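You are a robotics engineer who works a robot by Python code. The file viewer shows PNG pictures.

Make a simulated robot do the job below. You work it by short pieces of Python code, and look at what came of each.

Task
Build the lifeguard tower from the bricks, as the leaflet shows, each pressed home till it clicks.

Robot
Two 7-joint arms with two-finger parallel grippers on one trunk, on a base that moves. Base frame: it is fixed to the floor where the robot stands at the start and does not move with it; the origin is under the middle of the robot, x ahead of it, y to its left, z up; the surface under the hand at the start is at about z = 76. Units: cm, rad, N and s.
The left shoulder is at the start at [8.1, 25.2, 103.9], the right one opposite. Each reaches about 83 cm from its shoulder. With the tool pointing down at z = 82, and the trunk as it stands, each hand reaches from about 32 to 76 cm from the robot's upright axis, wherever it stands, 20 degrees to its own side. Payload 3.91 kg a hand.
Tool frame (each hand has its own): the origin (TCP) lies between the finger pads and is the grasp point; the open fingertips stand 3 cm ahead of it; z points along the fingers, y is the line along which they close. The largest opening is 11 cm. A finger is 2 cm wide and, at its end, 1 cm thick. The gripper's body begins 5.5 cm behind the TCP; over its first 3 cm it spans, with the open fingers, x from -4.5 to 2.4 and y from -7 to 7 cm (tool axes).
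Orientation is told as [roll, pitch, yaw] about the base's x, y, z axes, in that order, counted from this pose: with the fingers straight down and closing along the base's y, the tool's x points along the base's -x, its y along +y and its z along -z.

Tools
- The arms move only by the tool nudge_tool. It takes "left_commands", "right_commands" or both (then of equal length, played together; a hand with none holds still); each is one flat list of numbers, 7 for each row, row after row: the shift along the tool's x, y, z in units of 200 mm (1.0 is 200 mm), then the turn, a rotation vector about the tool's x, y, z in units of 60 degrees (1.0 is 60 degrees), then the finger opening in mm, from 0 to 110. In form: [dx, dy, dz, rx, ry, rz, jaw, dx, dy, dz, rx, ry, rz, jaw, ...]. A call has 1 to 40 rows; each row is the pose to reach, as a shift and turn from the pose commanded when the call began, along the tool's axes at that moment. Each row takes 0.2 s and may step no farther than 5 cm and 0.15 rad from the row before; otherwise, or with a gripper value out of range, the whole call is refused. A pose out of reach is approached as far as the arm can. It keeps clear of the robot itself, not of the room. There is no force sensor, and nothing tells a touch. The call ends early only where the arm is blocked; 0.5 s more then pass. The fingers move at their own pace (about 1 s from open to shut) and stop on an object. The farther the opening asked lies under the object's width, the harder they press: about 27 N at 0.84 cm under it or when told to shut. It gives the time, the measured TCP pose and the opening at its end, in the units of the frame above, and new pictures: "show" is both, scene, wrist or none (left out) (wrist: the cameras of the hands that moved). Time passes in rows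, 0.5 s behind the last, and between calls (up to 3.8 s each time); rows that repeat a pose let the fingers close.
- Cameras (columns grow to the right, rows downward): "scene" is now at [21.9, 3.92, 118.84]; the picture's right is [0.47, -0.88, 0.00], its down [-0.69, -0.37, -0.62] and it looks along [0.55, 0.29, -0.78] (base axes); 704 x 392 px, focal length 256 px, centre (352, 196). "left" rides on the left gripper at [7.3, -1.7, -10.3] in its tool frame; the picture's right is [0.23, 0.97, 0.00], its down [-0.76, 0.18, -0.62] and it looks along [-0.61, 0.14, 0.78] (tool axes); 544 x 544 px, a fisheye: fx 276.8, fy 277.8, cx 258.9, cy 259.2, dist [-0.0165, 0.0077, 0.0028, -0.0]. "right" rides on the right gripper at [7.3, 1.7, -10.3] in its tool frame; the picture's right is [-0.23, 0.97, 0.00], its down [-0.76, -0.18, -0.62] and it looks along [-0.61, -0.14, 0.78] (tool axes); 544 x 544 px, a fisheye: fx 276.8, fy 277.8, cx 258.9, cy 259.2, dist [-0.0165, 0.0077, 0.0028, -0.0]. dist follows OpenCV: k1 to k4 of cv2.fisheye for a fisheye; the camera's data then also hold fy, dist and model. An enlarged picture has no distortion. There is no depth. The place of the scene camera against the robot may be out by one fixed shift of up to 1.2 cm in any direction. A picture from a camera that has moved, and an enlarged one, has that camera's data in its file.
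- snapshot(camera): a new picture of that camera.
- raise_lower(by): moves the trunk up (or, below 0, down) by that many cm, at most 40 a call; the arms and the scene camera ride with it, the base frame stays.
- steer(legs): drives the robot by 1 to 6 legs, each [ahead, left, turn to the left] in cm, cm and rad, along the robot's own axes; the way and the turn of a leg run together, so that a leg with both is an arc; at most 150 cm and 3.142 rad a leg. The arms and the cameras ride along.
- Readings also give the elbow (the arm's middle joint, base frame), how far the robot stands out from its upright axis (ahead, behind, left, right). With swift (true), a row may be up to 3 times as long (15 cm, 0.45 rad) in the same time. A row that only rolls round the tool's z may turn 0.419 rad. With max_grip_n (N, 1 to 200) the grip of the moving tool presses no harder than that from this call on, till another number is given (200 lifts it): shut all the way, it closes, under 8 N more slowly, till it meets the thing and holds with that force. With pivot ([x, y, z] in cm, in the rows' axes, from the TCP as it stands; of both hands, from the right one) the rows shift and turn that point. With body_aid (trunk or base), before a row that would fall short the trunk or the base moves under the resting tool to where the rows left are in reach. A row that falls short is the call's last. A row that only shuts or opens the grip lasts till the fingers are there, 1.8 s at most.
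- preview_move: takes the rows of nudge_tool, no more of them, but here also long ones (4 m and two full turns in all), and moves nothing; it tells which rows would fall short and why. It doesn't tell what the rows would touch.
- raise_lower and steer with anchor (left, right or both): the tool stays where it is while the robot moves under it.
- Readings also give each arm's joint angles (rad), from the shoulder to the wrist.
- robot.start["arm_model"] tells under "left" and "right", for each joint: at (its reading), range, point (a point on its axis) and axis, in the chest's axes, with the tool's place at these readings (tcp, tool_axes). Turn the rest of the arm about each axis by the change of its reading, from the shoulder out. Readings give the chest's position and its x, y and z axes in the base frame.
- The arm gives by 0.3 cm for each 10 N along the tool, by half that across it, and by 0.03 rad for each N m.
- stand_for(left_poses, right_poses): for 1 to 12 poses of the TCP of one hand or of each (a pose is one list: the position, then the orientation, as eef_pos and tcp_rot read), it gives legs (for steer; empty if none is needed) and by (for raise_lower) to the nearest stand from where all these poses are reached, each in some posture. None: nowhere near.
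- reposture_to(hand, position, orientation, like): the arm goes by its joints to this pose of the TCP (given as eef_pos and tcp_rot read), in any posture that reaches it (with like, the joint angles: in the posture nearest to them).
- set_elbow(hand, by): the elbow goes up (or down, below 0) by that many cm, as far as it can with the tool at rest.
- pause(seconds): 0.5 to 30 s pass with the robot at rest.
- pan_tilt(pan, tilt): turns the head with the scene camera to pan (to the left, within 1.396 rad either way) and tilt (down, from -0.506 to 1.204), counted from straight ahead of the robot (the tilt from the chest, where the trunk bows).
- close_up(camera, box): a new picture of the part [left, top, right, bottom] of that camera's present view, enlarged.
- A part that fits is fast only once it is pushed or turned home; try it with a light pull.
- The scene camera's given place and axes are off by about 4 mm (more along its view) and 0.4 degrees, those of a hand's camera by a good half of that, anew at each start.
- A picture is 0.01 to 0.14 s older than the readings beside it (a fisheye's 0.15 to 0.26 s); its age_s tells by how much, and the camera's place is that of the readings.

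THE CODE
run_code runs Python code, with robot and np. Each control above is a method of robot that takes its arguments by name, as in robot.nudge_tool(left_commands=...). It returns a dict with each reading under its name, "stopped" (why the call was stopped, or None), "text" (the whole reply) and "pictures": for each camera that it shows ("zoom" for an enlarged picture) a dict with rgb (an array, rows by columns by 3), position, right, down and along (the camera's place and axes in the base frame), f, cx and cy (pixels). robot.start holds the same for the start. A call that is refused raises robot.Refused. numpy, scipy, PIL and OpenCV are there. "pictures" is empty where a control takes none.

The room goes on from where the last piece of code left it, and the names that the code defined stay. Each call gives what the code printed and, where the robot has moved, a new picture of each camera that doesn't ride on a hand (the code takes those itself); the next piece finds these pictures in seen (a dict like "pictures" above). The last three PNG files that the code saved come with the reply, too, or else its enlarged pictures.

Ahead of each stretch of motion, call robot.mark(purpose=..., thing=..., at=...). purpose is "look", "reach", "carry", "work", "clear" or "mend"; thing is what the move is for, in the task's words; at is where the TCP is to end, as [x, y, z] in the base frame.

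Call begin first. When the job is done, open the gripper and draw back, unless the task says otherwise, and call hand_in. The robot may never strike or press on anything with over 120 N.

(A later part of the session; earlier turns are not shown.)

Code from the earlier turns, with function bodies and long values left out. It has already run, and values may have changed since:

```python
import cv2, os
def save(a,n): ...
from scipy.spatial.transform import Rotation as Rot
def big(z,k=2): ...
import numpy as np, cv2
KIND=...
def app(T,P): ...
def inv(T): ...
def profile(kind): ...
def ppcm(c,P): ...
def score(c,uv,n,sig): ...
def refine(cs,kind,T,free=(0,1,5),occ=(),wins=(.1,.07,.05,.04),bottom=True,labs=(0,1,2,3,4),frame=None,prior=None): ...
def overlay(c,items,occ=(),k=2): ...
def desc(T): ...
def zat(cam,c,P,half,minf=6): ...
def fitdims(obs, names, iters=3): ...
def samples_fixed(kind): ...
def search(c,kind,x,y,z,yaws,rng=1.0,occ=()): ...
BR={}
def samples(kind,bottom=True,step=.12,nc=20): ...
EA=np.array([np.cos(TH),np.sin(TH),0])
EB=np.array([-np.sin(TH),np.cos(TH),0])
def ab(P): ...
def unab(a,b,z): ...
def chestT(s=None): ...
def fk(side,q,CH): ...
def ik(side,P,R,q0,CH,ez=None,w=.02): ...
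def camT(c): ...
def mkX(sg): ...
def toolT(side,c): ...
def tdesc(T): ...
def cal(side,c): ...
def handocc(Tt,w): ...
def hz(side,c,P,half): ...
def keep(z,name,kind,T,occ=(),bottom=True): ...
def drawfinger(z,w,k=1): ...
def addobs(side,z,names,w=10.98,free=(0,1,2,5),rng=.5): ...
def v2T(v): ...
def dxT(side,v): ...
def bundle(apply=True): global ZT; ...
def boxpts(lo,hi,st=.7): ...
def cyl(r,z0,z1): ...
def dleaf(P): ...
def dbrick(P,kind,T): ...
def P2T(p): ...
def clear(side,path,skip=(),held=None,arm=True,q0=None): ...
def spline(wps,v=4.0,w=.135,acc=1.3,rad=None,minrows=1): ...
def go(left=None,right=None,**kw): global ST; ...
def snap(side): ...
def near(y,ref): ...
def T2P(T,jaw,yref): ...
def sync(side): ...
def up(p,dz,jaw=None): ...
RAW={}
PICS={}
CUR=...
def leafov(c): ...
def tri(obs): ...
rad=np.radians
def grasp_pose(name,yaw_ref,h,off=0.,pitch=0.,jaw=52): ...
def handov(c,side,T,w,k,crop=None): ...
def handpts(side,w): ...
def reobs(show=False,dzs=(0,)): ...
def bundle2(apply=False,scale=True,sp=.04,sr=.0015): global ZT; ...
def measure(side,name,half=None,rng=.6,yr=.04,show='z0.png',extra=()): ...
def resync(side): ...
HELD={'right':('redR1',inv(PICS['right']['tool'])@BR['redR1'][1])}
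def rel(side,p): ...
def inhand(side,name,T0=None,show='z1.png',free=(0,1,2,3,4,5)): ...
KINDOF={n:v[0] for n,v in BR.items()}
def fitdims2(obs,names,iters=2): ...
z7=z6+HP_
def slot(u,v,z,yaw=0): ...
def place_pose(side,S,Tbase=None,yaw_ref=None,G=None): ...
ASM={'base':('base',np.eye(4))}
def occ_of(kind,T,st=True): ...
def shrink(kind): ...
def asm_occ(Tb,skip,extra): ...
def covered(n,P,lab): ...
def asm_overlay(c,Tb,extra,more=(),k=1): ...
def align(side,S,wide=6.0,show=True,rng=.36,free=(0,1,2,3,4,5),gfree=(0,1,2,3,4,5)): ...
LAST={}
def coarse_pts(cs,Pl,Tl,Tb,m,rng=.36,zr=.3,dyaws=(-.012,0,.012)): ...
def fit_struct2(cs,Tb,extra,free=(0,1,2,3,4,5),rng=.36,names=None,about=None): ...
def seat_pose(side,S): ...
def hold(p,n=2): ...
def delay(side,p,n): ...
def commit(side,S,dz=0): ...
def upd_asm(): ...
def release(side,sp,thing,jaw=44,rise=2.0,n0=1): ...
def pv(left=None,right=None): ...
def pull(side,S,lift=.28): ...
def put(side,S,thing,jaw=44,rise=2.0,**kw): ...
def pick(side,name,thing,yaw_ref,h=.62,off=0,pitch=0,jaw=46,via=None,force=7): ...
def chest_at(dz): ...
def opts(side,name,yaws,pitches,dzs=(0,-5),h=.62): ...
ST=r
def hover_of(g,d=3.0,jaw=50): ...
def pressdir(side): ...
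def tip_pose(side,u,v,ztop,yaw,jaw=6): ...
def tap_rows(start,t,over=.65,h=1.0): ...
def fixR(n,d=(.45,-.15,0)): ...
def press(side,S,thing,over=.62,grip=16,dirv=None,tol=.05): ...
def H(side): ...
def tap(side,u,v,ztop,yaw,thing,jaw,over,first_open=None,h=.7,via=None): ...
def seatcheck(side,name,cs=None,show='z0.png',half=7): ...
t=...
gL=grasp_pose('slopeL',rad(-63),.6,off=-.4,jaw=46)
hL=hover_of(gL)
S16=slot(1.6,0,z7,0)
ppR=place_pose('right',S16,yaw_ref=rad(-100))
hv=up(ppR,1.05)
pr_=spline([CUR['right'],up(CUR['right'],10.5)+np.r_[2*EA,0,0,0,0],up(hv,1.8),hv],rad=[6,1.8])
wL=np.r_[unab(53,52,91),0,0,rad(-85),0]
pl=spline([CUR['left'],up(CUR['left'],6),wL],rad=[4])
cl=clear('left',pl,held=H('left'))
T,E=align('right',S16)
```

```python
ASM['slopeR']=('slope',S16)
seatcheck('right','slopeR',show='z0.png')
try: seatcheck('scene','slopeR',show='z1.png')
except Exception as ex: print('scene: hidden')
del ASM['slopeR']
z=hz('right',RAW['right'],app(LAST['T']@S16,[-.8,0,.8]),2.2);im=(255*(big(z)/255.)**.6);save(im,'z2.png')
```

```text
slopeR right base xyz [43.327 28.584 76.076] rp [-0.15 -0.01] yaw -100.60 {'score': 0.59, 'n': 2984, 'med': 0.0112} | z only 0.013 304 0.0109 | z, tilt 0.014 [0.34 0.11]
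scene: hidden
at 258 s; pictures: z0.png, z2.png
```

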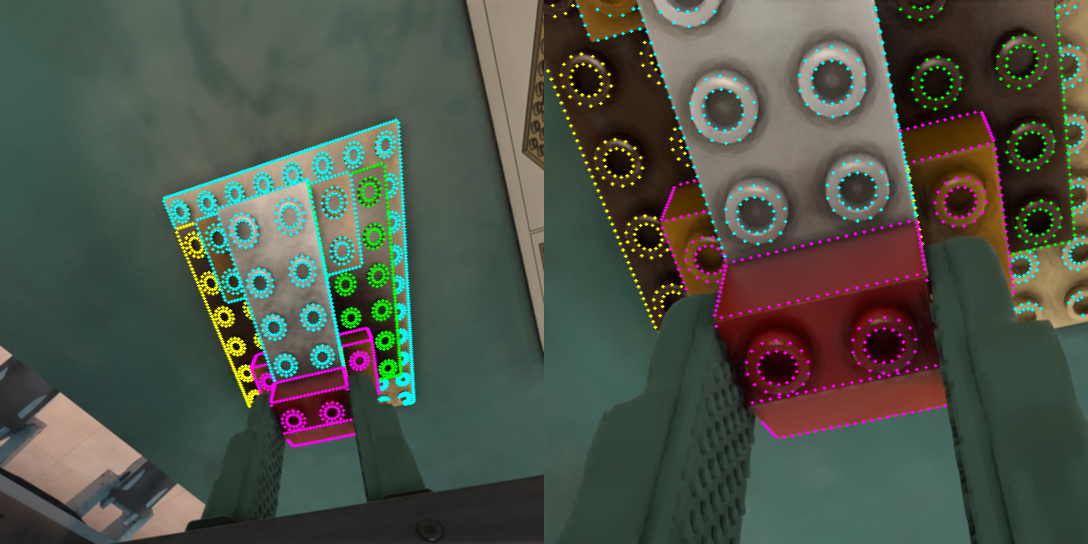

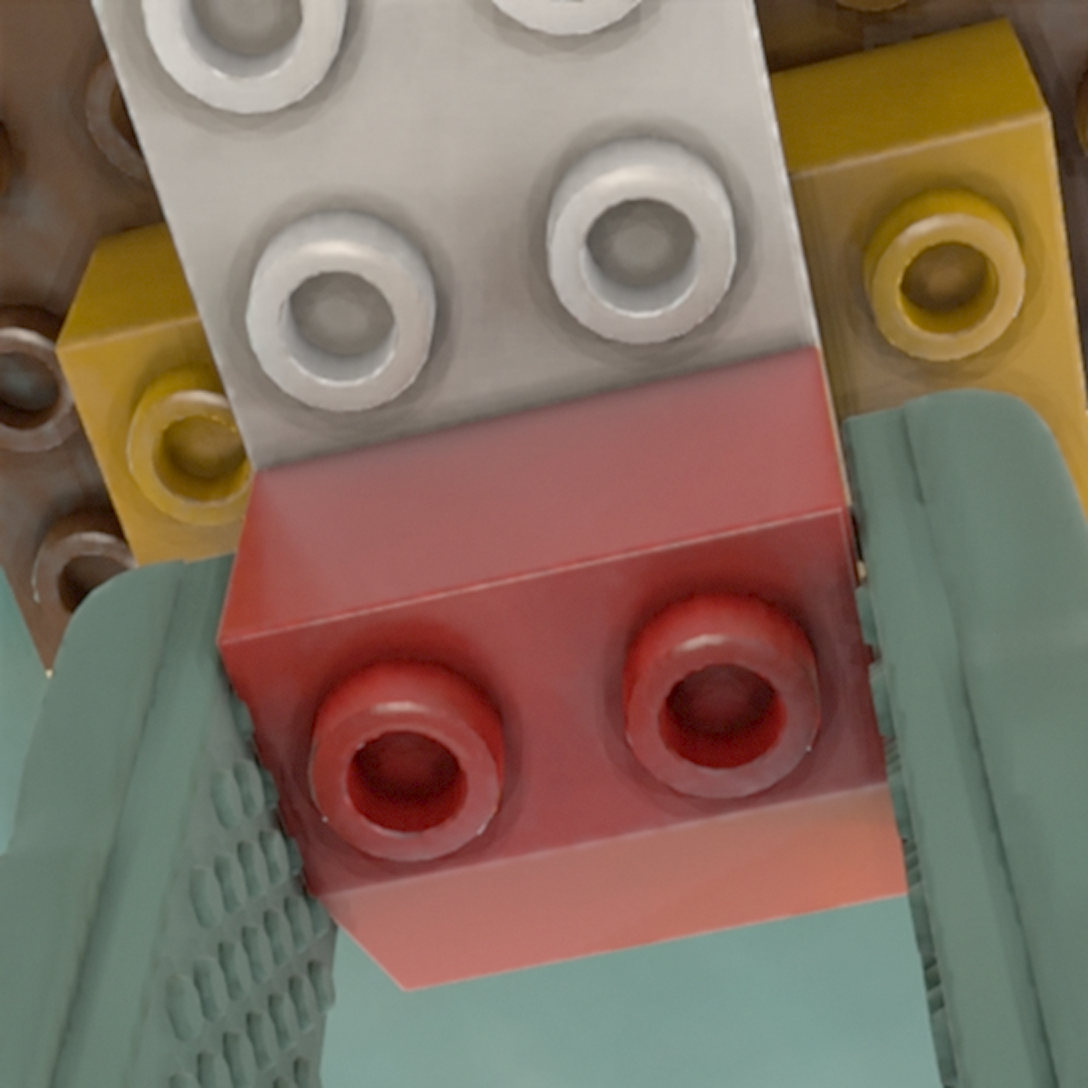

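```python
import inspect
ok=pull('right',S16)
print(LAST['E'].round(3) if 'E' in LAST else None)
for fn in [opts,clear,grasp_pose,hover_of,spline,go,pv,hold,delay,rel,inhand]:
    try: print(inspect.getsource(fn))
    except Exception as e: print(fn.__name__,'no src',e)
```

```text
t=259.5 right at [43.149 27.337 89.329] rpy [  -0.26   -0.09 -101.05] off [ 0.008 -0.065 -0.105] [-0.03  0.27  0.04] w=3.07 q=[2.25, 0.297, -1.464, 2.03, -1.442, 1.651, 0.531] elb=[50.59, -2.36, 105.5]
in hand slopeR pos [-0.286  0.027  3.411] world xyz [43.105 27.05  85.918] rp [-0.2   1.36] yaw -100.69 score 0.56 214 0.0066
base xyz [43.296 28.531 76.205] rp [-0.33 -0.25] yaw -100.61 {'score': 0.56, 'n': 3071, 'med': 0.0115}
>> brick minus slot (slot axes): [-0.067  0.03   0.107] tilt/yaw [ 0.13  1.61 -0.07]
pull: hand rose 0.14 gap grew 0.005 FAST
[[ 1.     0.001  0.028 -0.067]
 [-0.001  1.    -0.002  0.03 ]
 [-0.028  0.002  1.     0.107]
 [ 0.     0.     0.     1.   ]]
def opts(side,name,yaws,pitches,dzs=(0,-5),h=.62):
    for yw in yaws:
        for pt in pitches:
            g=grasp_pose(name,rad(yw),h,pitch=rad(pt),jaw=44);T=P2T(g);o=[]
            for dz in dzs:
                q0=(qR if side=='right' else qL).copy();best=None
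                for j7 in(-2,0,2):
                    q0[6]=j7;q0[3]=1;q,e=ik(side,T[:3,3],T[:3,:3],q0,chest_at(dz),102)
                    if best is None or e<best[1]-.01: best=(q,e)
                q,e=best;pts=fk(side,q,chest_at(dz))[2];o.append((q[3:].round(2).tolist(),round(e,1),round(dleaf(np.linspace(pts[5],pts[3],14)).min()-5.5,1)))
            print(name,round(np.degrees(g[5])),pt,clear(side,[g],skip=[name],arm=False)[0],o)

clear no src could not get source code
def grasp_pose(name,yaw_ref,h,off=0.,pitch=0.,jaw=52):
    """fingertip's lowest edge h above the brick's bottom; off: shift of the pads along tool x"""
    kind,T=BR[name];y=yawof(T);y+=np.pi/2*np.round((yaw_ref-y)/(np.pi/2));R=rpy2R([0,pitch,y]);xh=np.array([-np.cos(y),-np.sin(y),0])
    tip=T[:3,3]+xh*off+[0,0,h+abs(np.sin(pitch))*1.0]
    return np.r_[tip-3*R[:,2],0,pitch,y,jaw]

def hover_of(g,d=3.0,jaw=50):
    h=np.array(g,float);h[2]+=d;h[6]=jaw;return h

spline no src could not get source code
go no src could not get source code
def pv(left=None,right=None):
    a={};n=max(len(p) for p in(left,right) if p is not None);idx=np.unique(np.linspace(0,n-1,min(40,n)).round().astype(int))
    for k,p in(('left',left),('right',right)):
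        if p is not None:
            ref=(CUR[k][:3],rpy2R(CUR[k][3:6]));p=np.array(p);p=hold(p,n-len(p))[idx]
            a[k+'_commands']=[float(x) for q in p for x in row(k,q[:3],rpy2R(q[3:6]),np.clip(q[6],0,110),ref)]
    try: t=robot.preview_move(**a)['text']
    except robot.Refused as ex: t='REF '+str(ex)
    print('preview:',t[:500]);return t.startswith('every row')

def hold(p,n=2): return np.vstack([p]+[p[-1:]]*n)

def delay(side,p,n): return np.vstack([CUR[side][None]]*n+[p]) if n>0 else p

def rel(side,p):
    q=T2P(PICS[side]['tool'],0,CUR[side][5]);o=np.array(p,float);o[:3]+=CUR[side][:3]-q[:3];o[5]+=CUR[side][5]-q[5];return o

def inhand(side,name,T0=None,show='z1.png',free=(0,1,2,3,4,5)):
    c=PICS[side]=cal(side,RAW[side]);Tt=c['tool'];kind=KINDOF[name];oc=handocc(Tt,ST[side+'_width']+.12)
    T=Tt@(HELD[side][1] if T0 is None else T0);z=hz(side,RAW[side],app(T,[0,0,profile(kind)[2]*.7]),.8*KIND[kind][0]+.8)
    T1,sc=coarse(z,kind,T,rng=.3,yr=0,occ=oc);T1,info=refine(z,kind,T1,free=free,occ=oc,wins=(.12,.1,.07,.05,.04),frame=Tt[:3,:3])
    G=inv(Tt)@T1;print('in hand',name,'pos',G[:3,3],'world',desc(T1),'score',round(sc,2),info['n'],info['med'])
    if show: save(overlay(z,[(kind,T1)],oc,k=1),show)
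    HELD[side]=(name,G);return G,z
at 260 s; pictures: scene, z0.png
```

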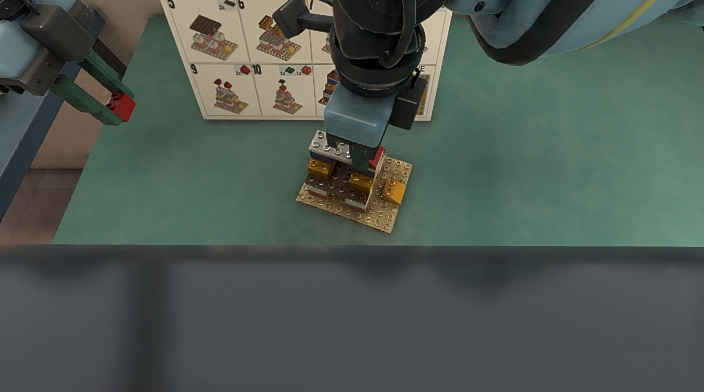

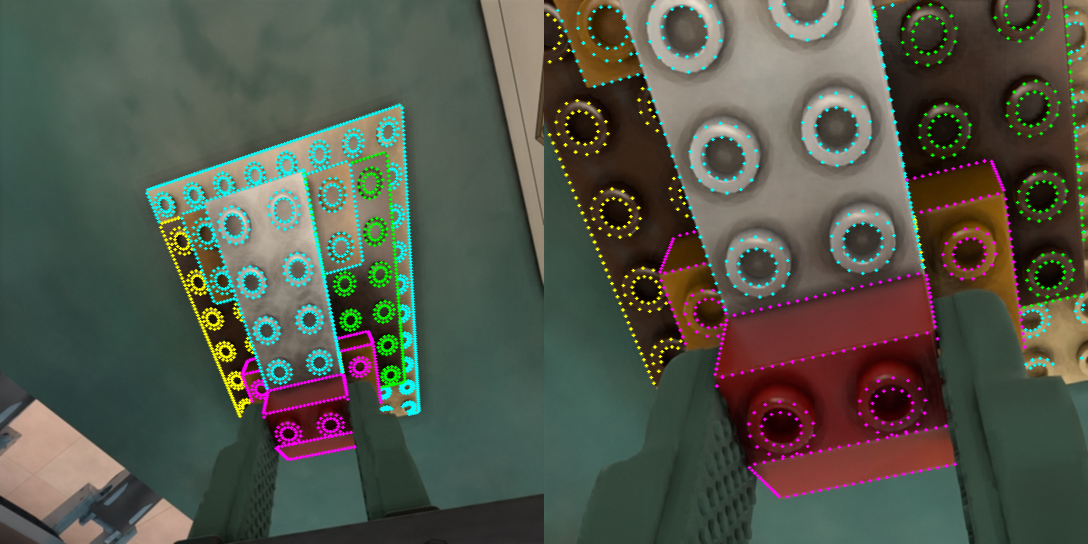

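```python
commit('right',S16)
print(desc(BR['green'][1]),ab(BR['green'][1][:3,3]),desc(BR['orange'][1]),ab(BR['orange'][1][:3,3]))
print(ST.keys())
qR=np.array(ST['right_joints']) if 'right_joints' in ST else None
print(qR)
print({k:v for k,v in ST.items() if 'chest' in k or 'base' in k})
print(KIND['p22'],profile('p22'))
c=robot.snapshot(camera='scene')['pictures']['scene']
save(c['rgb'],'z0.png')
```

```text
xyz [81.674 23.536 76.   ] rp [0. 0.] yaw -29.45 [84.505  9.143 76.   ] xyz [31.394 17.948 76.   ] rp [0. 0.] yaw 39.70 [34.012 12.283 76.   ]
dict_keys(['stopped', 'text', 'clock', 'left_eef_pos', 'left_tcp_rot', 'left_width', 'left_joint angles', 'left_elbow', 'right_eef_pos', 'right_tcp_rot', 'right_width', 'right_joint angles', 'right_elbow', "right joints allow a turn about the tool's z of", 'trunk travel left (down, up)', 'robot x, y, heading', 'stands out', 'chest position', 'chest axes', 'head pan, tilt', 'pictures'])
None
{'chest position': [11.52, 23.43, 103.56], 'chest axes': [[0.8141, 0.1374, -0.5643], [-0.1664, 0.9861, 0.0], [0.5564, 0.0939, 0.8256]]}
(2, 2, 'h') (array([[-1.58,  0.  ],
       [ 1.58,  0.  ],
       [ 1.58,  0.62],
       [-1.58,  0.62]]), 1.58, 0.62)
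at 260 s; pictures: z0.png
```

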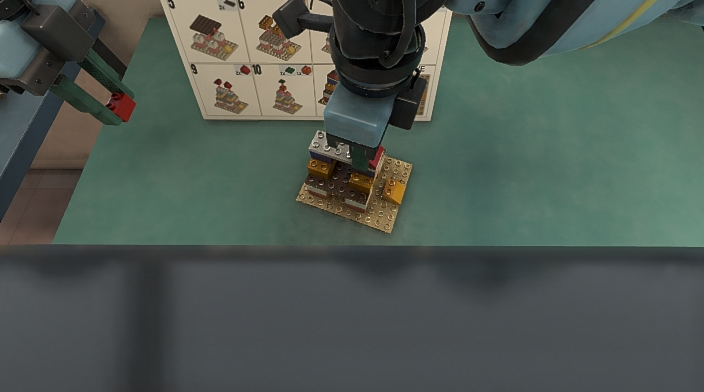

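```python
qR=np.array(ST['right_joint angles']);qL=np.array(ST['left_joint angles'])
print(ST['trunk travel left (down, up)'],ST['robot x, y, heading'])
opts('right','green',[-119.5],[20,25,30,35,40,45],dzs=(-2,),h=.1)
opts('left','orange',[-140,-50],[0,-8,-12,-16,12],dzs=(-2,))
for pt in (20,25,30,35):
    g=grasp_pose('green',rad(-119.5),.1,0,rad(pt),44);print(pt,g.round(2));pv(right=[g])
```

```text
[-28.6, 22.8] [4.84, 22.22, 0.172]
green -119 20 {'wall': (-0.8, (0, 'cam')), 'leaf': (0.3, (0, 'wrist'))} [([0.53, -0.92, 1.07, -0.59], np.float64(0.0), np.float64(-0.8))]
green -119 25 {'wall': (0.0, (0, 'cam')), 'leaf': (1.2, (0, 'wrist'))} [([0.7, -1.04, 0.97, -0.53], np.float64(0.0), np.float64(0.7))]
green -119 30 {'wall': (0.9, (0, 'cam')), 'leaf': (2.2, (0, 'wrist'))} [([0.82, -1.05, 0.86, -0.51], np.float64(0.0), np.float64(1.8))]
green -119 35 {'wall': (1.6, (0, 'finger')), 'leaf': (3.1, (0, 'wrist'))} [([0.92, -1.02, 0.75, -0.52], np.float64(0.0), np.float64(2.8))]
green -119 40 {'wall': (1.7, (0, 'finger'))} [([0.99, -0.95, 0.63, -0.57], np.float64(0.0), np.float64(3.7))]
green -119 45 {'wall': (1.7, (0, 'finger'))} [([1.05, -0.83, 0.52, -0.66], np.float64(0.0), np.float64(4.7))]
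orange -140 0 {'slopeR': (3.2, (0, 'cam'))} [([2.06, 1.53, -1.46, -0.42], np.float64(0.0), np.float64(16.6))]
orange -140 -8 {'slopeR': (1.4, (0, 'cam')), 'plateW': (2.3, (0, 'cam')), 'blueR': (2.8, (0, 'cam'))} [([2.06, 1.59, -1.34, -0.51], np.float64(0.0), np.float64(16.2))]
orange -140 -12 {'slopeR': (0.7, (0, 'cam')), 'plateW': (1.4, (0, 'cam')), 'blueR': (1.9, (0, 'cam'))} [([2.06, 1.63, -1.28, -0.56], np.float64(0.0), np.float64(16.0))]
orange -140 -16 {'slopeR': (0.1, (0, 'cam')), 'plateW': (0.5, (0, 'cam')), 'blueR': (1.0, (0, 'cam')), 'yel2': (2.8, (0, 'cam'))} [([2.05, 1.68, -1.22, -0.62], np.float64(0.0), np.float64(15.9))]
orange -140 12 {} [([2.04, 1.46, -1.66, -0.31], np.float64(0.0), np.float64(17.7))]
orange -50 0 {'base': (2.4, (0, 'finger'))} [([2.06, 1.53, -1.46, 1.15], np.float64(0.0), np.float64(16.6))]
orange -50 -8 {'base': (2.4, (0, 'finger'))} [([2.18, 1.38, -1.42, 1.24], np.float64(0.0), np.float64(16.3))]
orange -50 -12 {'base': (2.4, (0, 'finger'))} [([2.23, 1.3, -1.4, 1.29], np.float64(0.0), np.float64(16.2))]
orange -50 -16 {'base': (2.4, (0, 'finger'))} [([2.28, 1.21, -1.38, 1.34], np.float64(0.0), np.float64(16.2))]
orange -50 12 {'base': (2.4, (0, 'finger'))} [([1.88, 1.73, -1.56, 1.04], np.float64(0.0), np.float64(17.2))]
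20 [81.17 22.64 79.26  0.    0.35 -2.08 44.  ]
preview: every row is in reach
25 [81.05 22.43 79.24  0.    0.44 -2.08 44.  ]
preview: every row is in reach
30 [80.94 22.23 79.2   0.    0.52 -2.08 44.  ]
preview: every row is in reach
35 [80.83 22.04 79.13  0.    0.61 -2.08 44.  ]
preview: every row is in reach
at 260 s; pictures: scene
```

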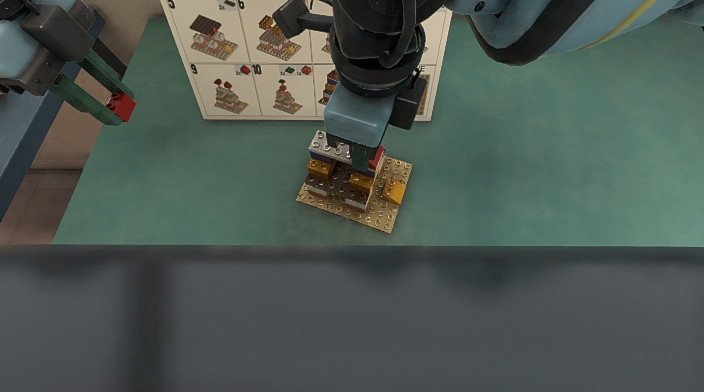

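```python
S17=slot(-4.8,0,z7,np.pi)
pp=place_pose('left',S17,yaw_ref=rad(-100));hL=up(pp,1.05);print('left hover',hL.round(2),np.degrees(hL[5]))
gG=grasp_pose('green',rad(-119.5),.1,0,rad(38),46);hh=np.array([-np.cos(gG[5]),-np.sin(gG[5]),0])
preG=gG.copy();preG[:3]+=-hh*5+[0,0,5.5];print('preG',preG.round(2),ab(preG[:3]))
sp=LAST['sp'];r0=up(sp,2.2,44)
w1=r0.copy();w1[:3]=unab(ab(r0[:3])[0]+2,ab(r0[:3])[1]-10,93.0);w1[4]=rad(4)
w2=preG.copy();w2[:3]=unab(60,-3,92);w2[4]=rad(22);w2[5]=rad(-112)
w3=preG.copy();w3[:3]=unab(74,-2,88);w3[4]=rad(36)
pR=spline([up(sp,-.03,44),up(sp,2.4,44),w1,w2,w3,preG],rad=[1.2,5,7,4])
print(len(pR),clear('right',pR,skip=['slopeR']))
pL=spline([CUR['left'],up(hL,1.2),hL],rad=[2.])
print(len(pL),clear('left',pL,held=H('left')))
print(pR.round(2))
pv(right=pR);pv(left=pL)
```

```text
left hover [44.1  32.73 90.21  0.    0.   -1.76  0.  ] -101.01108970457547
preG [78.31 17.57 84.58  0.    0.66 -2.08 46.  ] [80.163  3.849 84.58 ]
16 ({'plateW': (1.1, (0, 'finger')), 'blueR': (1.7, (0, 'finger')), 'leaf': (2.4, (15, 'body'))}, array([ 2.31,  0.57, -1.92,  1.22, -1.1 ,  0.73, -0.42]))
10 ({'plateW': (0.6, (9, 'brick')), 'blueL': (1.3, (9, 'brick')), 'yel1': (3.2, (9, 'brick')), 'slopeR': (3.2, (9, 'brick'))}, array([ 2.16,  0.35, -1.35,  2.02,  1.66, -1.77, -0.25]))
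[[43.14 27.4  90.01  0.    0.   -1.76 44.  ]
 [43.52 26.43 91.68  0.    0.01 -1.76 44.  ]
 [44.76 23.22 92.18  0.    0.03 -1.76 44.  ]
 [46.41 19.67 92.65  0.    0.06 -1.77 44.06]
 [48.73 16.54 92.79  0.    0.12 -1.79 44.32]
 [51.58 13.99 92.63  0.    0.19 -1.84 44.74]
 [54.52 11.57 92.4   0.    0.26 -1.88 45.2 ]
 [57.72  9.57 92.02  0.    0.33 -1.92 45.61]
 [61.32  8.59 91.34  0.    0.41 -1.97 45.88]
 [65.01  8.74 90.41  0.    0.48 -2.01 45.99]
 [68.62  9.6  89.36  0.    0.55 -2.04 46.  ]
 [72.11 10.81 88.21  0.    0.6  -2.07 46.  ]
 [74.96 13.12 86.82  0.    0.64 -2.08 46.  ]
 [76.81 15.55 85.59  0.    0.65 -2.08 46.  ]
 [77.91 17.04 84.84  0.    0.66 -2.08 46.  ]
 [78.31 17.57 84.58  0.    0.66 -2.08 46.  ]]
preview: every row is in reach
preview: left hand would fall short: row 8, 9, 10 (row 8: the arm would meet the other arm; short by 0.4 cm and 0.0 rad; the last pose is in reach with the trunk moved by 15.0 cm; with body_aid the robot looks for a place from which the rows are in reach)
at 260 s; pictures: scene
```

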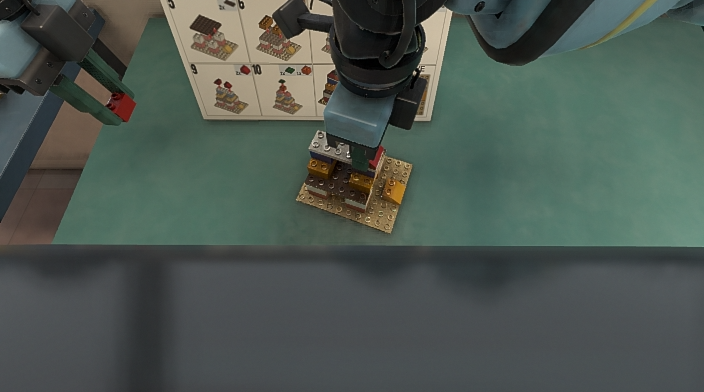

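```python
pR2=np.vstack([up(sp,-.03),up(sp,-.03,44),pR]);pL2=delay('left',pL,len(pR2)-len(pL))
if pv(left=hold(pL2),right=hold(pR2)):
    robot.mark(purpose='clear',thing='red slope brick',at=[float(x) for x in pR2[5,:3]])
    go(right=pR2[:5])
    pR3=pR2[5:];pL3=delay('left',pL,len(pR3)-len(pL))
    robot.mark(purpose='carry',thing='red slope brick',at=[float(x) for x in hL[:3]])
    go(left=hold(pL3),right=hold(pR3))
    align('left',S17)
    save(RAW['right']['rgb'],'z2.png')
```

```text
preview: every row is in reach
t=261.2 right at [44.755 23.107 92.105] rpy [   0.13    1.69 -101.  ] off [-0.008 -0.116 -0.074] [-0.1  -0.12  0.1 ] w=4.37 q=[2.272, 0.443, -1.398, 2.098, -1.395, 1.684, 0.463] elb=[49.91, -7.46, 106.38]
t=264.4 left at [44.047 32.594 90.262] rpy [   0.14    0.17 -101.03] off [-0.057 -0.139  0.051] [ 0.14 -0.17 -0.02] w=3.11 q=[2.239, 0.365, -1.424, 2.023, 1.702, -1.698, -0.26] elb=[39.28, 63.1, 104.82]
t=264.4 right at [78.341 17.451 84.526] rpy [   0.17   37.96 -119.35] off [ 0.034 -0.123 -0.053] [-0.1 -0.1 -0. ] w=4.49 q=[1.969, 0.585, -1.295, 1.227, -1.587, 1.03, -0.328] elb=[48.43, -12.2, 96.98]
in hand slopeL pos [ 0.518 -0.039  3.571] world xyz [44.119 33.118 86.693] rp [ 0.02 -0.66] yaw 79.20 score 0.53 239 0.0098
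base xyz [43.394 28.412 76.037] rp [0.27 0.32] yaw -100.57 {'score': 0.57, 'n': 2373, 'med': 0.0097}
>> brick minus slot (slot axes): [0.018 0.1   1.03 ] tilt/yaw [ 0.29 -0.34 -0.23]
at 264 s; pictures: scene, z0.png, z2.png
```

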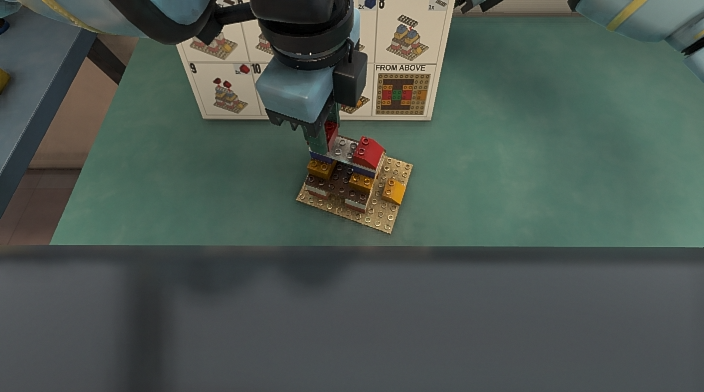

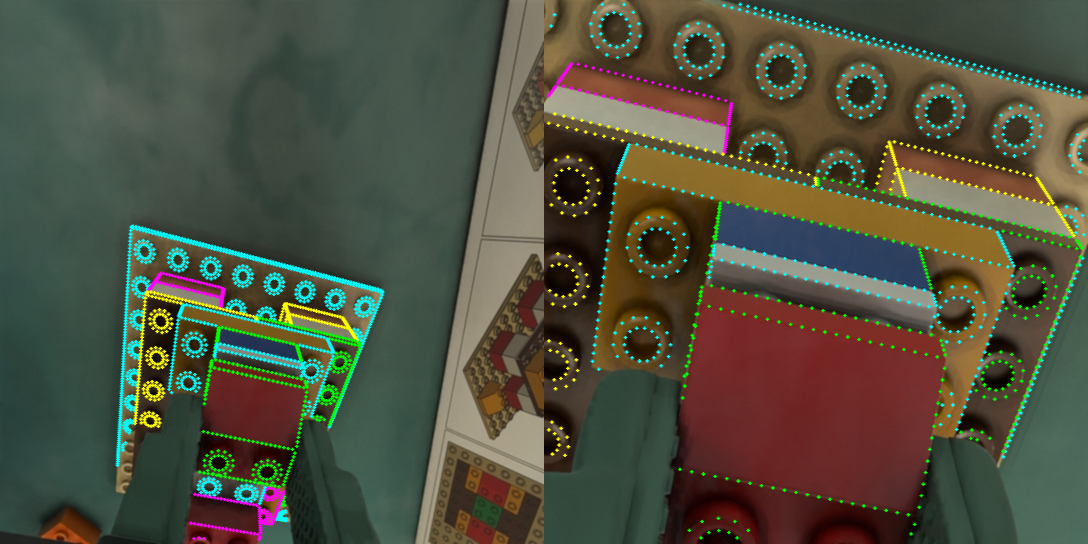

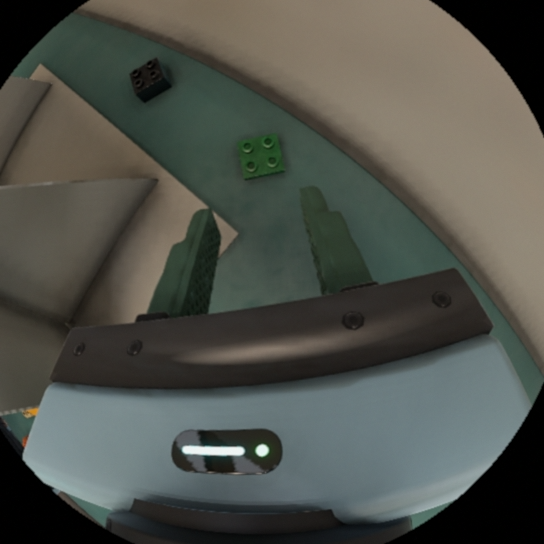

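```python
rawG=RAW['right']
ok=press('left',S17,'red slope brick',over=.66,grip=14)
```

```text
t=265.3 left at [44.211 32.71  89.631] rpy [  -0.09    0.05 -101.04] off [ 0.003  0.008 -0.151] [ 0.07  0.08 -0.26] w=3.11 q=[2.231, 0.365, -1.431, 2.021, 1.691, -1.693, -0.262] elb=[39.3, 62.69, 104.46]
in hand slopeL pos [ 0.537 -0.075  3.531] world xyz [44.234 33.255 86.101] rp [ 1.18 -0.39] yaw 78.77 score 0.56 241 0.0107
base xyz [43.409 28.523 75.936] rp [0.14 0.17] yaw -100.55 {'score': 0.59, 'n': 2317, 'med': 0.0099}
>> brick minus slot (slot axes): [0.033 0.032 0.55 ] tilt/yaw [ 1.31 -0.22 -0.68]
t=267.2 left at [44.103 32.575 89.511] rpy [  0.08   0.01 -99.94] off [-0.137 -0.09   0.939] [-0.   -0.08  0.16] w=3.09 q=[2.225, 0.363, -1.431, 2.018, 1.682, -1.691, -0.244] elb=[39.24, 62.98, 104.47]
in hand slopeL pos [ 0.526 -0.039  3.538] world xyz [44.161 33.1   85.973] rp [ 0.27 -0.57] yaw 80.74 score 0.54 233 0.0091
base xyz [43.236 28.459 75.964] rp [0.03 0.21] yaw -100.65 {'score': 0.58, 'n': 2232, 'med': 0.0094}
>> brick minus slot (slot axes): [-0.032 -0.058  0.392] tilt/yaw [ 0.3  -0.37  1.39]
NOT SEATED
at 267 s; pictures: scene, z0.png
```

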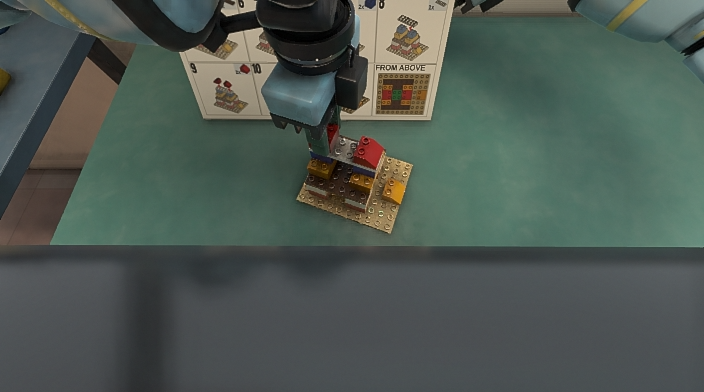

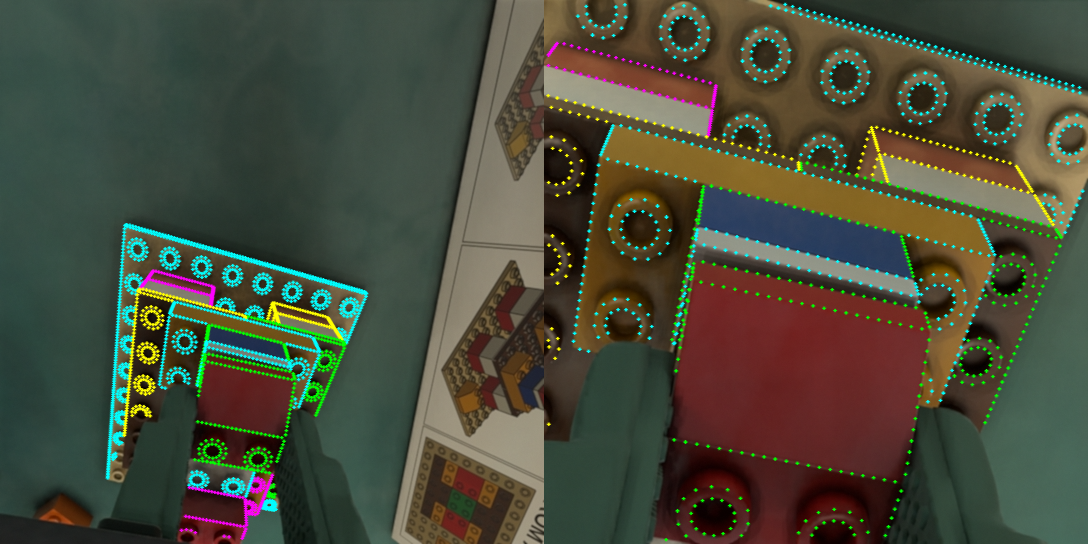

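```python
sp=LAST['sp'].copy();print(sp.round(3),np.degrees(sp[5]))
p=sp.copy();p[5]=rad(-100.85)
# undo half of the last sideways correction
Rb=(BR['base'][1]@S17)[:3,:3];p[:3]+=Rb@np.array([.02,.03,0])
robot.mark(purpose='mend',thing='red slope brick',at=[float(x) for x in up(p,.55)[:3]])
go(left=[up(sp,.1),up(sp,.5),up(p,.55),up(p,.55),up(p,.55)])
T,E=align('left',S17)
G=HELD['left'][1];print(np.degrees(Rot.from_matrix(G[:3,:3]).as_euler('xyz')))
```

```text
[44.24  32.664 89.232  0.     0.    -1.747  0.   ] -100.09830983088203
t=268.3 left at [44.23  32.677 89.714] rpy [  -0.08    0.03 -100.97] off [ 0.016 -0.013 -0.068] [ 0.04  0.08 -0.12] w=3.09 q=[2.227, 0.363, -1.426, 2.019, 1.689, -1.698, -0.264] elb=[39.05, 62.82, 104.42]
in hand slopeL pos [ 0.528 -0.039  3.526] world xyz [44.287 33.206 86.189] rp [ 0.72 -0.6 ] yaw 79.28 score 0.57 235 0.0083
base xyz [43.395 28.446 75.944] rp [0.15 0.18] yaw -100.54 {'score': 0.6, 'n': 2345, 'med': 0.0104}
>> brick minus slot (slot axes): [ 0.075 -0.035  0.629] tilt/yaw [ 0.88 -0.42 -0.19]
[-179.36     0.57    -0.248]
at 268 s; pictures: scene, z0.png
```

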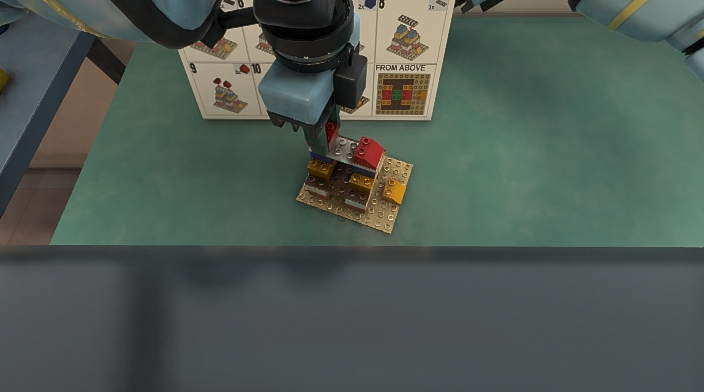

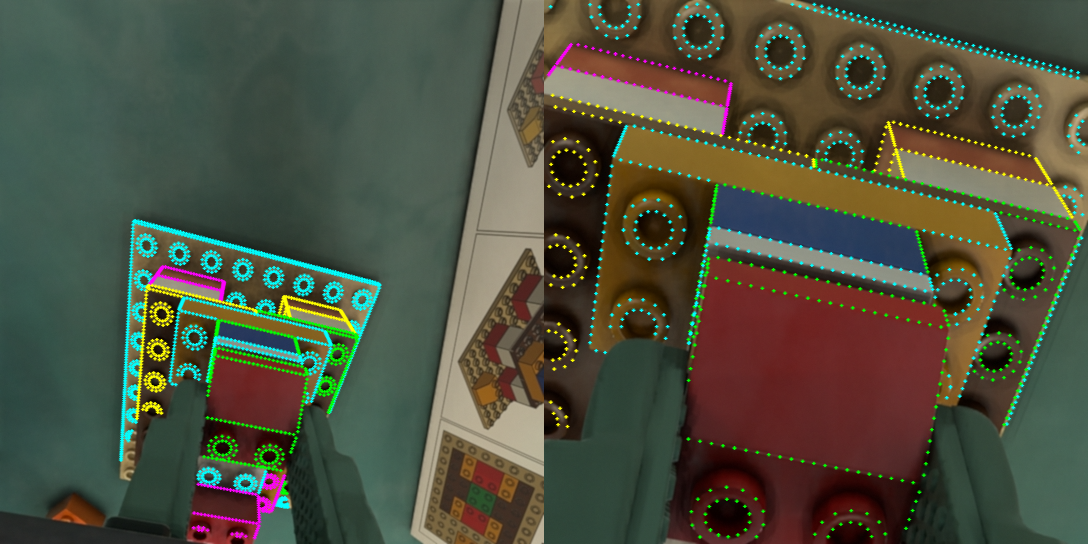

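```python
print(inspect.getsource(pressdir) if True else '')
def align2(side,S,free=(0,1,2,4),G0=None,show='z0.png',half=3.2,local=None):
    """held brick with no roll or yaw in the hand, against the tower fitted from the same picture"""
    Tt=PICS[side]['tool'];name,G=HELD[side];kind=KINDOF[name];G=G.copy() if G0 is None else G0.copy()
    R=G[:3,:3];yq=np.round(np.arctan2(R[1,0],R[0,0])/(np.pi/2))*np.pi/2
    # rebuild the turn in the hand from its pitch about the tool's y only
    zb=R[:,2];a=np.arctan2(zb[0],-zb[2]);Rn=Rot.from_euler('y',-a).as_matrix()@np.diag([1.,-1,-1]);best=min((Rn@Rot.from_euler('z',k*np.pi/2).as_matrix() for k in range(4)),key=lambda M:np.linalg.norm(M-R));G[:3,:3]=best
    T=LAST['T'];oc=handocc(Tt,ST[side+'_width']+.12);z=hz(side,RAW[side],app(Tt@G,[0,0,profile(kind)[2]*.5]),half)
    T1,info=refine(z,kind,Tt@G,free=free,occ=oc,wins=(.08,.05,.04),frame=Tt[:3,:3]);E=inv(T@S)@T1;e=np.degrees(Rot.from_matrix(E[:3,:3]).as_euler('xyz'))
    print('constrained',(inv(Tt)@T1)[:3,3].round(3),info['n'],info['med'],'>> minus slot',E[:3,3].round(3),e.round(2))
    if show: save(overlay(z,[(kind,T1)],oc,k=1),show)
    return inv(Tt)@T1,E,e
G2,E2,e2=align2('left',S17)
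print(LAST['e'])
```

```text
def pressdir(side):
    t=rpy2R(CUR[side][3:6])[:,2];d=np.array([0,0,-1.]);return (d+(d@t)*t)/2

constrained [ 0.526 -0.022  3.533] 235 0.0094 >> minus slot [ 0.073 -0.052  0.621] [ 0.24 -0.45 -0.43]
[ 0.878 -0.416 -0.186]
at 268 s; pictures: z0.png
```

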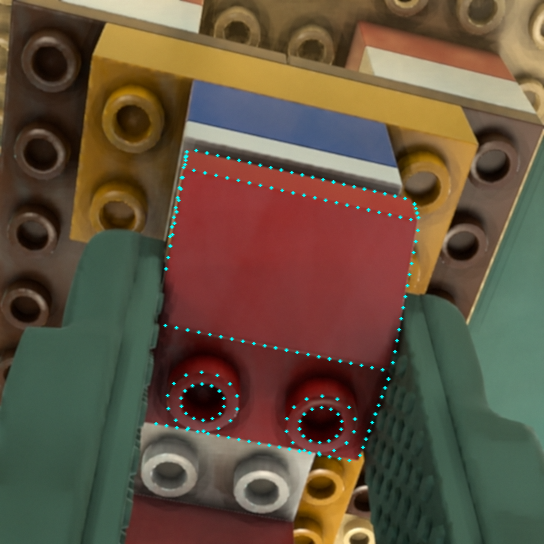

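```python
HELD['left']=('slopeL',G2);LAST['e']=np.array([e2[0],e2[1],-.3])
ok=press('left',S17,'red slope brick',over=.66,grip=14)
G3,E3,e3=align2('left',S17,show='z1.png')
```

```text
t=270.2 left at [43.934 32.711 89.585] rpy [   0.31    0.12 -100.5 ] off [-0.221  0.083  1.085] [ 0.06 -0.33  0.04] w=3.09 q=[2.22, 0.365, -1.428, 2.026, 1.679, -1.695, -0.25] elb=[39.13, 62.95, 104.3]
in hand slopeL pos [ 0.533 -0.039  3.488] world xyz [44.013 33.246 86.098] rp [-0.41 -0.39] yaw 79.89 score 0.57 240 0.0092
base xyz [43.245 28.588 76.057] rp [0.04 0.31] yaw -100.65 {'score': 0.57, 'n': 2207, 'med': 0.0094}
>> brick minus slot (slot axes): [-0.027  0.099  0.415] tilt/yaw [-0.36 -0.08  0.54]
NOT SEATED
constrained [ 0.536 -0.042  3.496] 241 0.0095 >> minus slot [-0.024  0.102  0.407] [-0.27 -0.51  0.15]
at 270 s; pictures: scene, z0.png, z1.png
```

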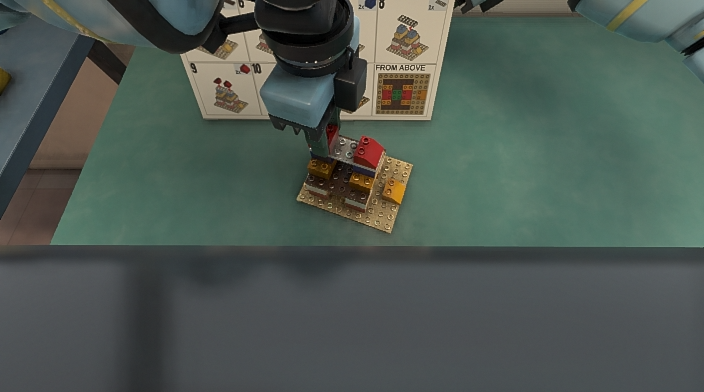

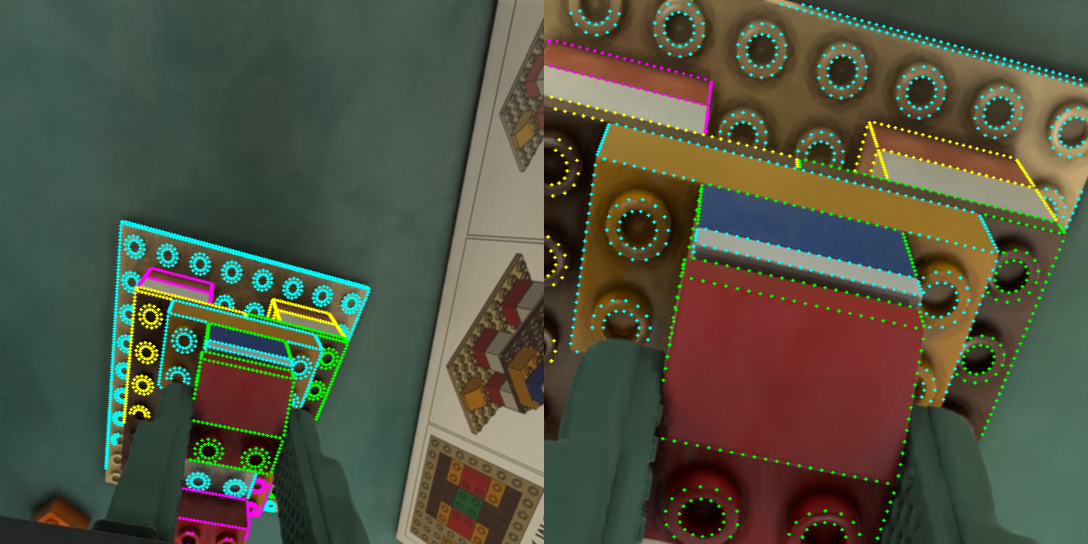

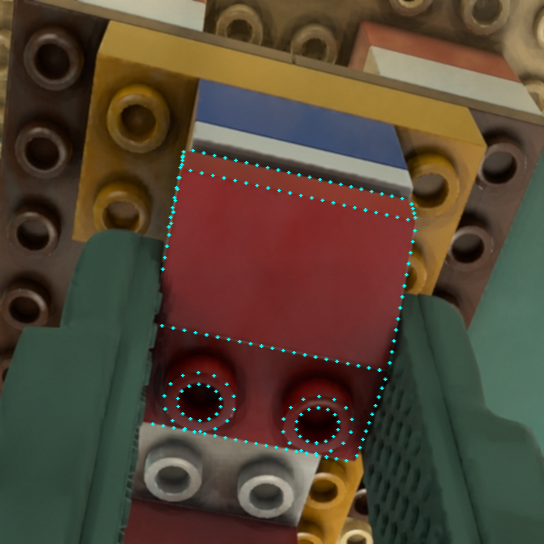

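```python
sp=LAST['sp'].copy()
p=sp.copy();p[:3]+=Rb@np.array([.035,-.085,0]);p[5]-=rad(.2)
robot.mark(purpose='mend',thing='red slope brick',at=[float(x) for x in up(p,.3)[:3]])
go(left=[up(sp,-.1),up(sp,.3),up(p,.3),up(p,.27),up(p,.27)])
T,E=align('left',S17);G3,E3,e3=align2('left',S17,show='z1.png')
```

```text
t=271.3 left at [44.207 32.771 89.462] rpy [  -0.1     0.04 -100.52] off [-0.038  0.123  0.033] [0.05 0.09 0.23] w=3.09 q=[2.239, 0.365, -1.44, 2.019, 1.695, -1.684, -0.255] elb=[39.21, 62.92, 104.56]
in hand slopeL pos [ 0.541 -0.065  3.473] world xyz [44.237 33.318 85.989] rp [ 0.88 -0.35] yaw 79.39 score 0.57 242 0.0099
base xyz [43.423 28.597 75.984] rp [0.11 0.19] yaw -100.44 {'score': 0.58, 'n': 2190, 'med': 0.01}
>> brick minus slot (slot axes): [0.024 0.036 0.39 ] tilt/yaw [ 0.99 -0.16 -0.16]
constrained [ 0.53  -0.031  3.506] 241 0.0093 >> minus slot [0.013 0.003 0.357] [ 0.21 -0.51 -0.08]
at 271 s; pictures: scene, z0.png, z1.png
```

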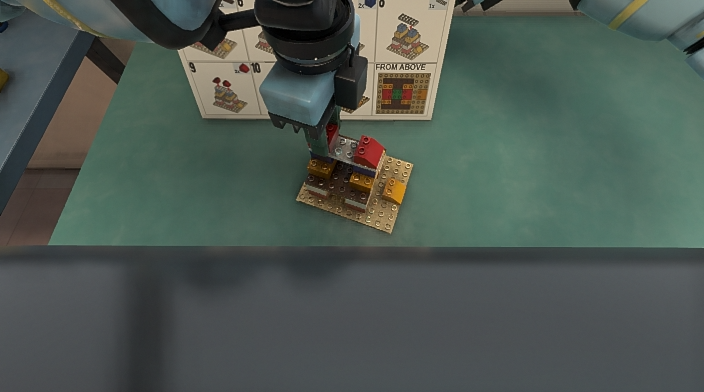

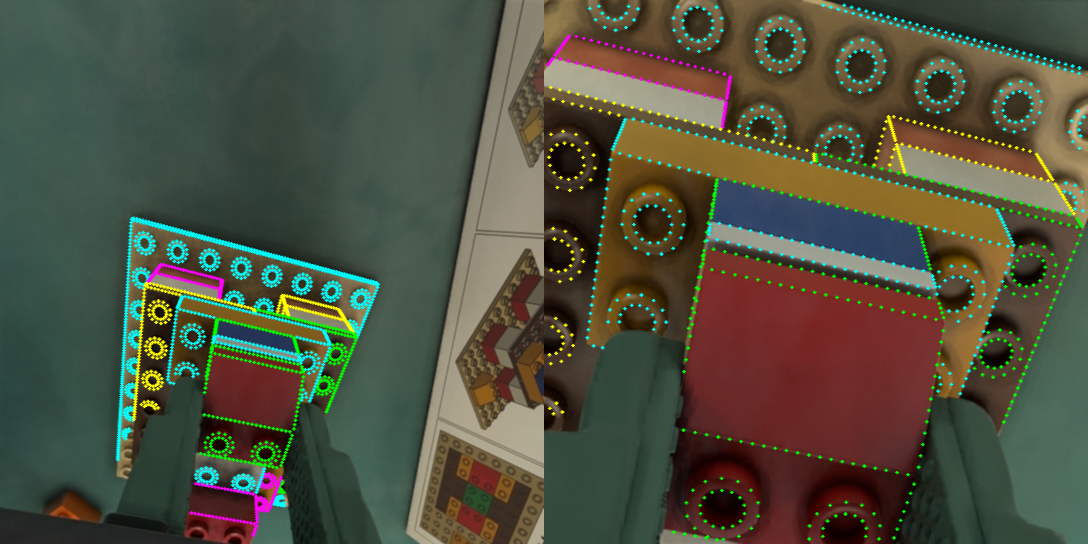

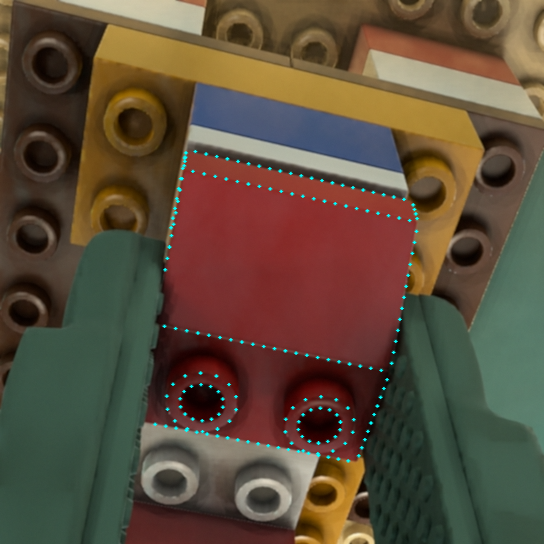

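```python
HELD['left']=('slopeL',G3)
def press_here(side,S,thing,hnow,over=.66,grip=14):
    sp=CUR[side].copy();sp[2]-=hnow;sp[6]=0;LAST['sp']=sp
    robot.mark(purpose='work',thing=thing,at=[float(x) for x in sp[:3]]);dv=pressdir(side);rows=[up(sp,hnow/2)] if hnow>.2 else []
    for d in list(np.linspace(0,over,max(3,int(np.ceil(over/.25)))+1))+[over,over]: p=sp.copy();p[:3]+=dv*d;rows.append(p)
    go(**{side:rows},max_grip_n=grip);LAST['zp']=PICS[side]['tool'][2,3]
    T,E=align(side,S);LAST['Ep']=E.copy();return align2(side,S,show='z1.png')
G4,E4,e4=press_here('left',S17,'red slope brick',.33)
```

```text
t=272.8 left at [44.163 32.551 89.081] rpy [   0.04    0.   -100.5 ] off [-0.082 -0.096  0.641] [-0.   -0.04  0.25] w=3.09 q=[2.231, 0.365, -1.443, 2.023, 1.682, -1.682, -0.255] elb=[39.2, 63.0, 104.72]
in hand slopeL pos [ 0.557 -0.063  3.442] world xyz [44.204 33.11  85.638] rp [ 0.57 -0.38] yaw 79.58 score 0.56 240 0.0091
base xyz [43.386 28.354 75.983] rp [0.11 0.  ] yaw -100.40 {'score': 0.59, 'n': 2147, 'med': 0.0093}
>> brick minus slot (slot axes): [0.026 0.035 0.055] tilt/yaw [ 0.68 -0.37 -0.01]
constrained [ 0.535 -0.033  3.502] 241 0.0085 >> minus slot [ 0.004  0.005 -0.005] [ 0.07 -0.73 -0.09]
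at 273 s; pictures: scene, z0.png, z1.png
```

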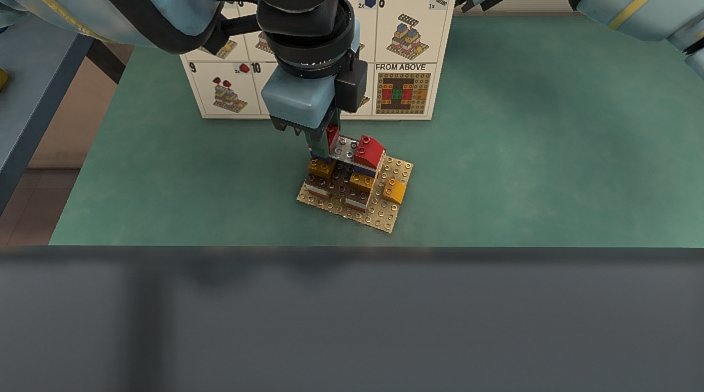

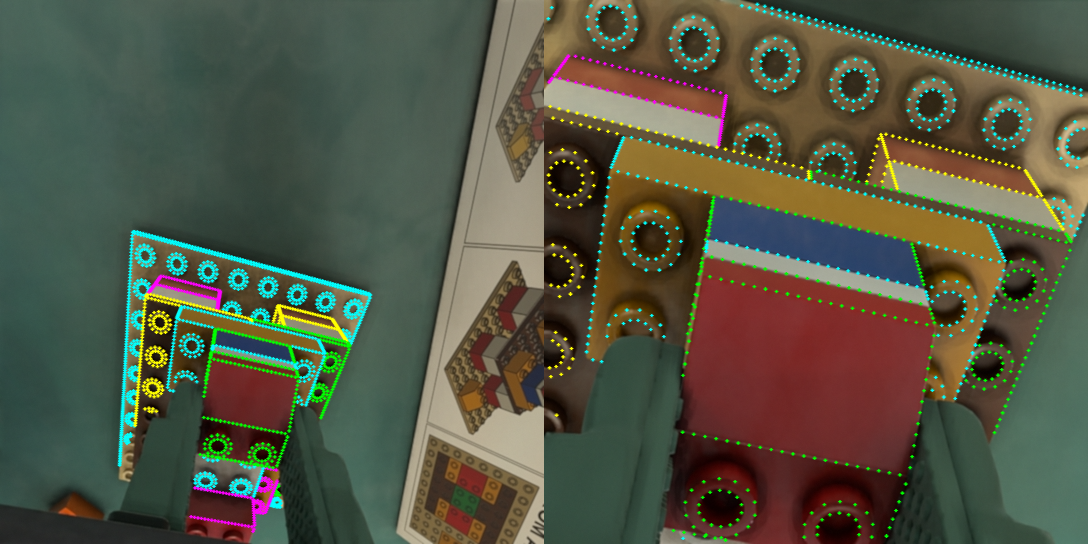

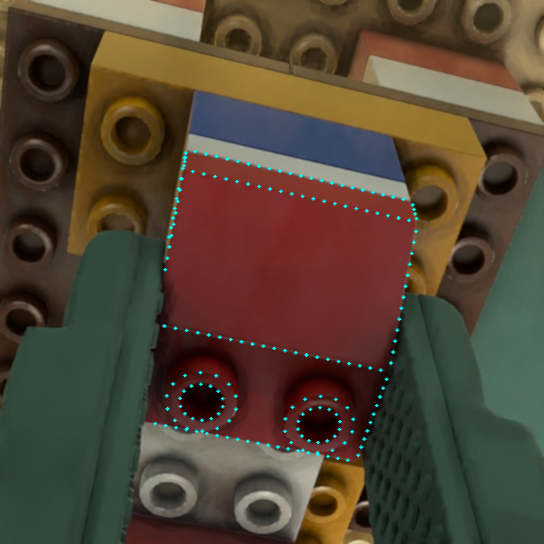

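```python
HELD['left']=('slopeL',G4)
ok=pull('left',S17);G5,E5,e5=align2('left',S17,show='z1.png')
if E5[2,3]<.05:
    commit('left',S17)
qL=np.array(ST['left_joint angles'])
for yw,pt in[(-140,0),(-140,-5),(-140,-8),(-140,5),(-50,0),(-50,-10)]:
    g=grasp_pose('orange',rad(yw),.7,0,rad(pt),46);print(yw,pt,clear('left',[g],skip=['orange'],arm=False)[0])
    a=up(g,0);a[2]=93;pv(left=[up(CUR['left'],3,44),a,g])
```

```text
t=273.9 left at [44.056 32.594 89.251] rpy [  -0.18    0.26 -100.4 ] off [-0.188 -0.053 -0.149] [0.29 0.12 0.35] w=3.09 q=[2.234, 0.363, -1.44, 2.021, 1.688, -1.686, -0.251] elb=[39.04, 62.79, 104.65]
in hand slopeL pos [ 0.547 -0.066  3.457] world xyz [44.083 33.162 85.797] rp [ 0.85 -0.41] yaw 79.65 score 0.54 240 0.01
base xyz [43.257 28.506 76.098] rp [-0.14  0.52] yaw -100.22 {'score': 0.53, 'n': 2057, 'med': 0.0092}
>> brick minus slot (slot axes): [0.016 0.036 0.056] tilt/yaw [ 0.71  0.11 -0.13]
pull: hand rose 0.17 gap grew 0.0 FAST
constrained [ 0.538 -0.034  3.486] 239 0.0089 >> minus slot [0.007 0.004 0.026] [ 0.04 -0.26 -0.18]
-140 0 {'slopeR': (3.2, (0, 'cam'))}
preview: left hand would fall short: row 2, 3 (row 2: the arm would meet the robot's body; short by 2.0 cm and 0.07 rad; another posture of the arm reaches the last pose; with body_aid the robot looks for a place from which the rows are in reach)
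-140 -5 {'slopeR': (2.0, (0, 'cam')), 'plateW': (3.1, (0, 'cam'))}
preview: left hand would fall short: row 3 (row 3: the arm would meet the robot's body; short by 13.2 cm and 0.0 rad; another posture of the arm reaches the last pose; with body_aid the robot looks for a place from which the rows are in reach)
-140 -8 {'slopeR': (1.4, (0, 'cam')), 'plateW': (2.3, (0, 'cam')), 'blueR': (2.9, (0, 'cam'))}
preview: every row is in reach
-140 5 {}
preview: left hand would fall short: row 2, 3 (row 2: the arm would meet the robot's body; short by 3.5 cm and 0.122 rad; another posture of the arm reaches the last pose; with body_aid the robot looks for a place from which the rows are in reach)
-50 0 {'base': (2.3, (0, 'finger'))}
preview: left hand would fall short: row 2, 3 (row 2: the arm would meet the robot's body; short by 3.8 cm and 0.157 rad; another posture of the arm reaches the last pose; with body_aid the robot looks for a place from which the rows are in reach)
-50 -10 {'base': (2.3, (0, 'finger'))}
preview: left hand would fall short: row 2, 3 (row 2: the arm would meet the robot's body; short by 3.7 cm and 0.175 rad; another posture of the arm reaches the last pose; with body_aid the robot looks for a place from which the rows are in reach)
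at 274 s; pictures: scene, z0.png, z1.png
```

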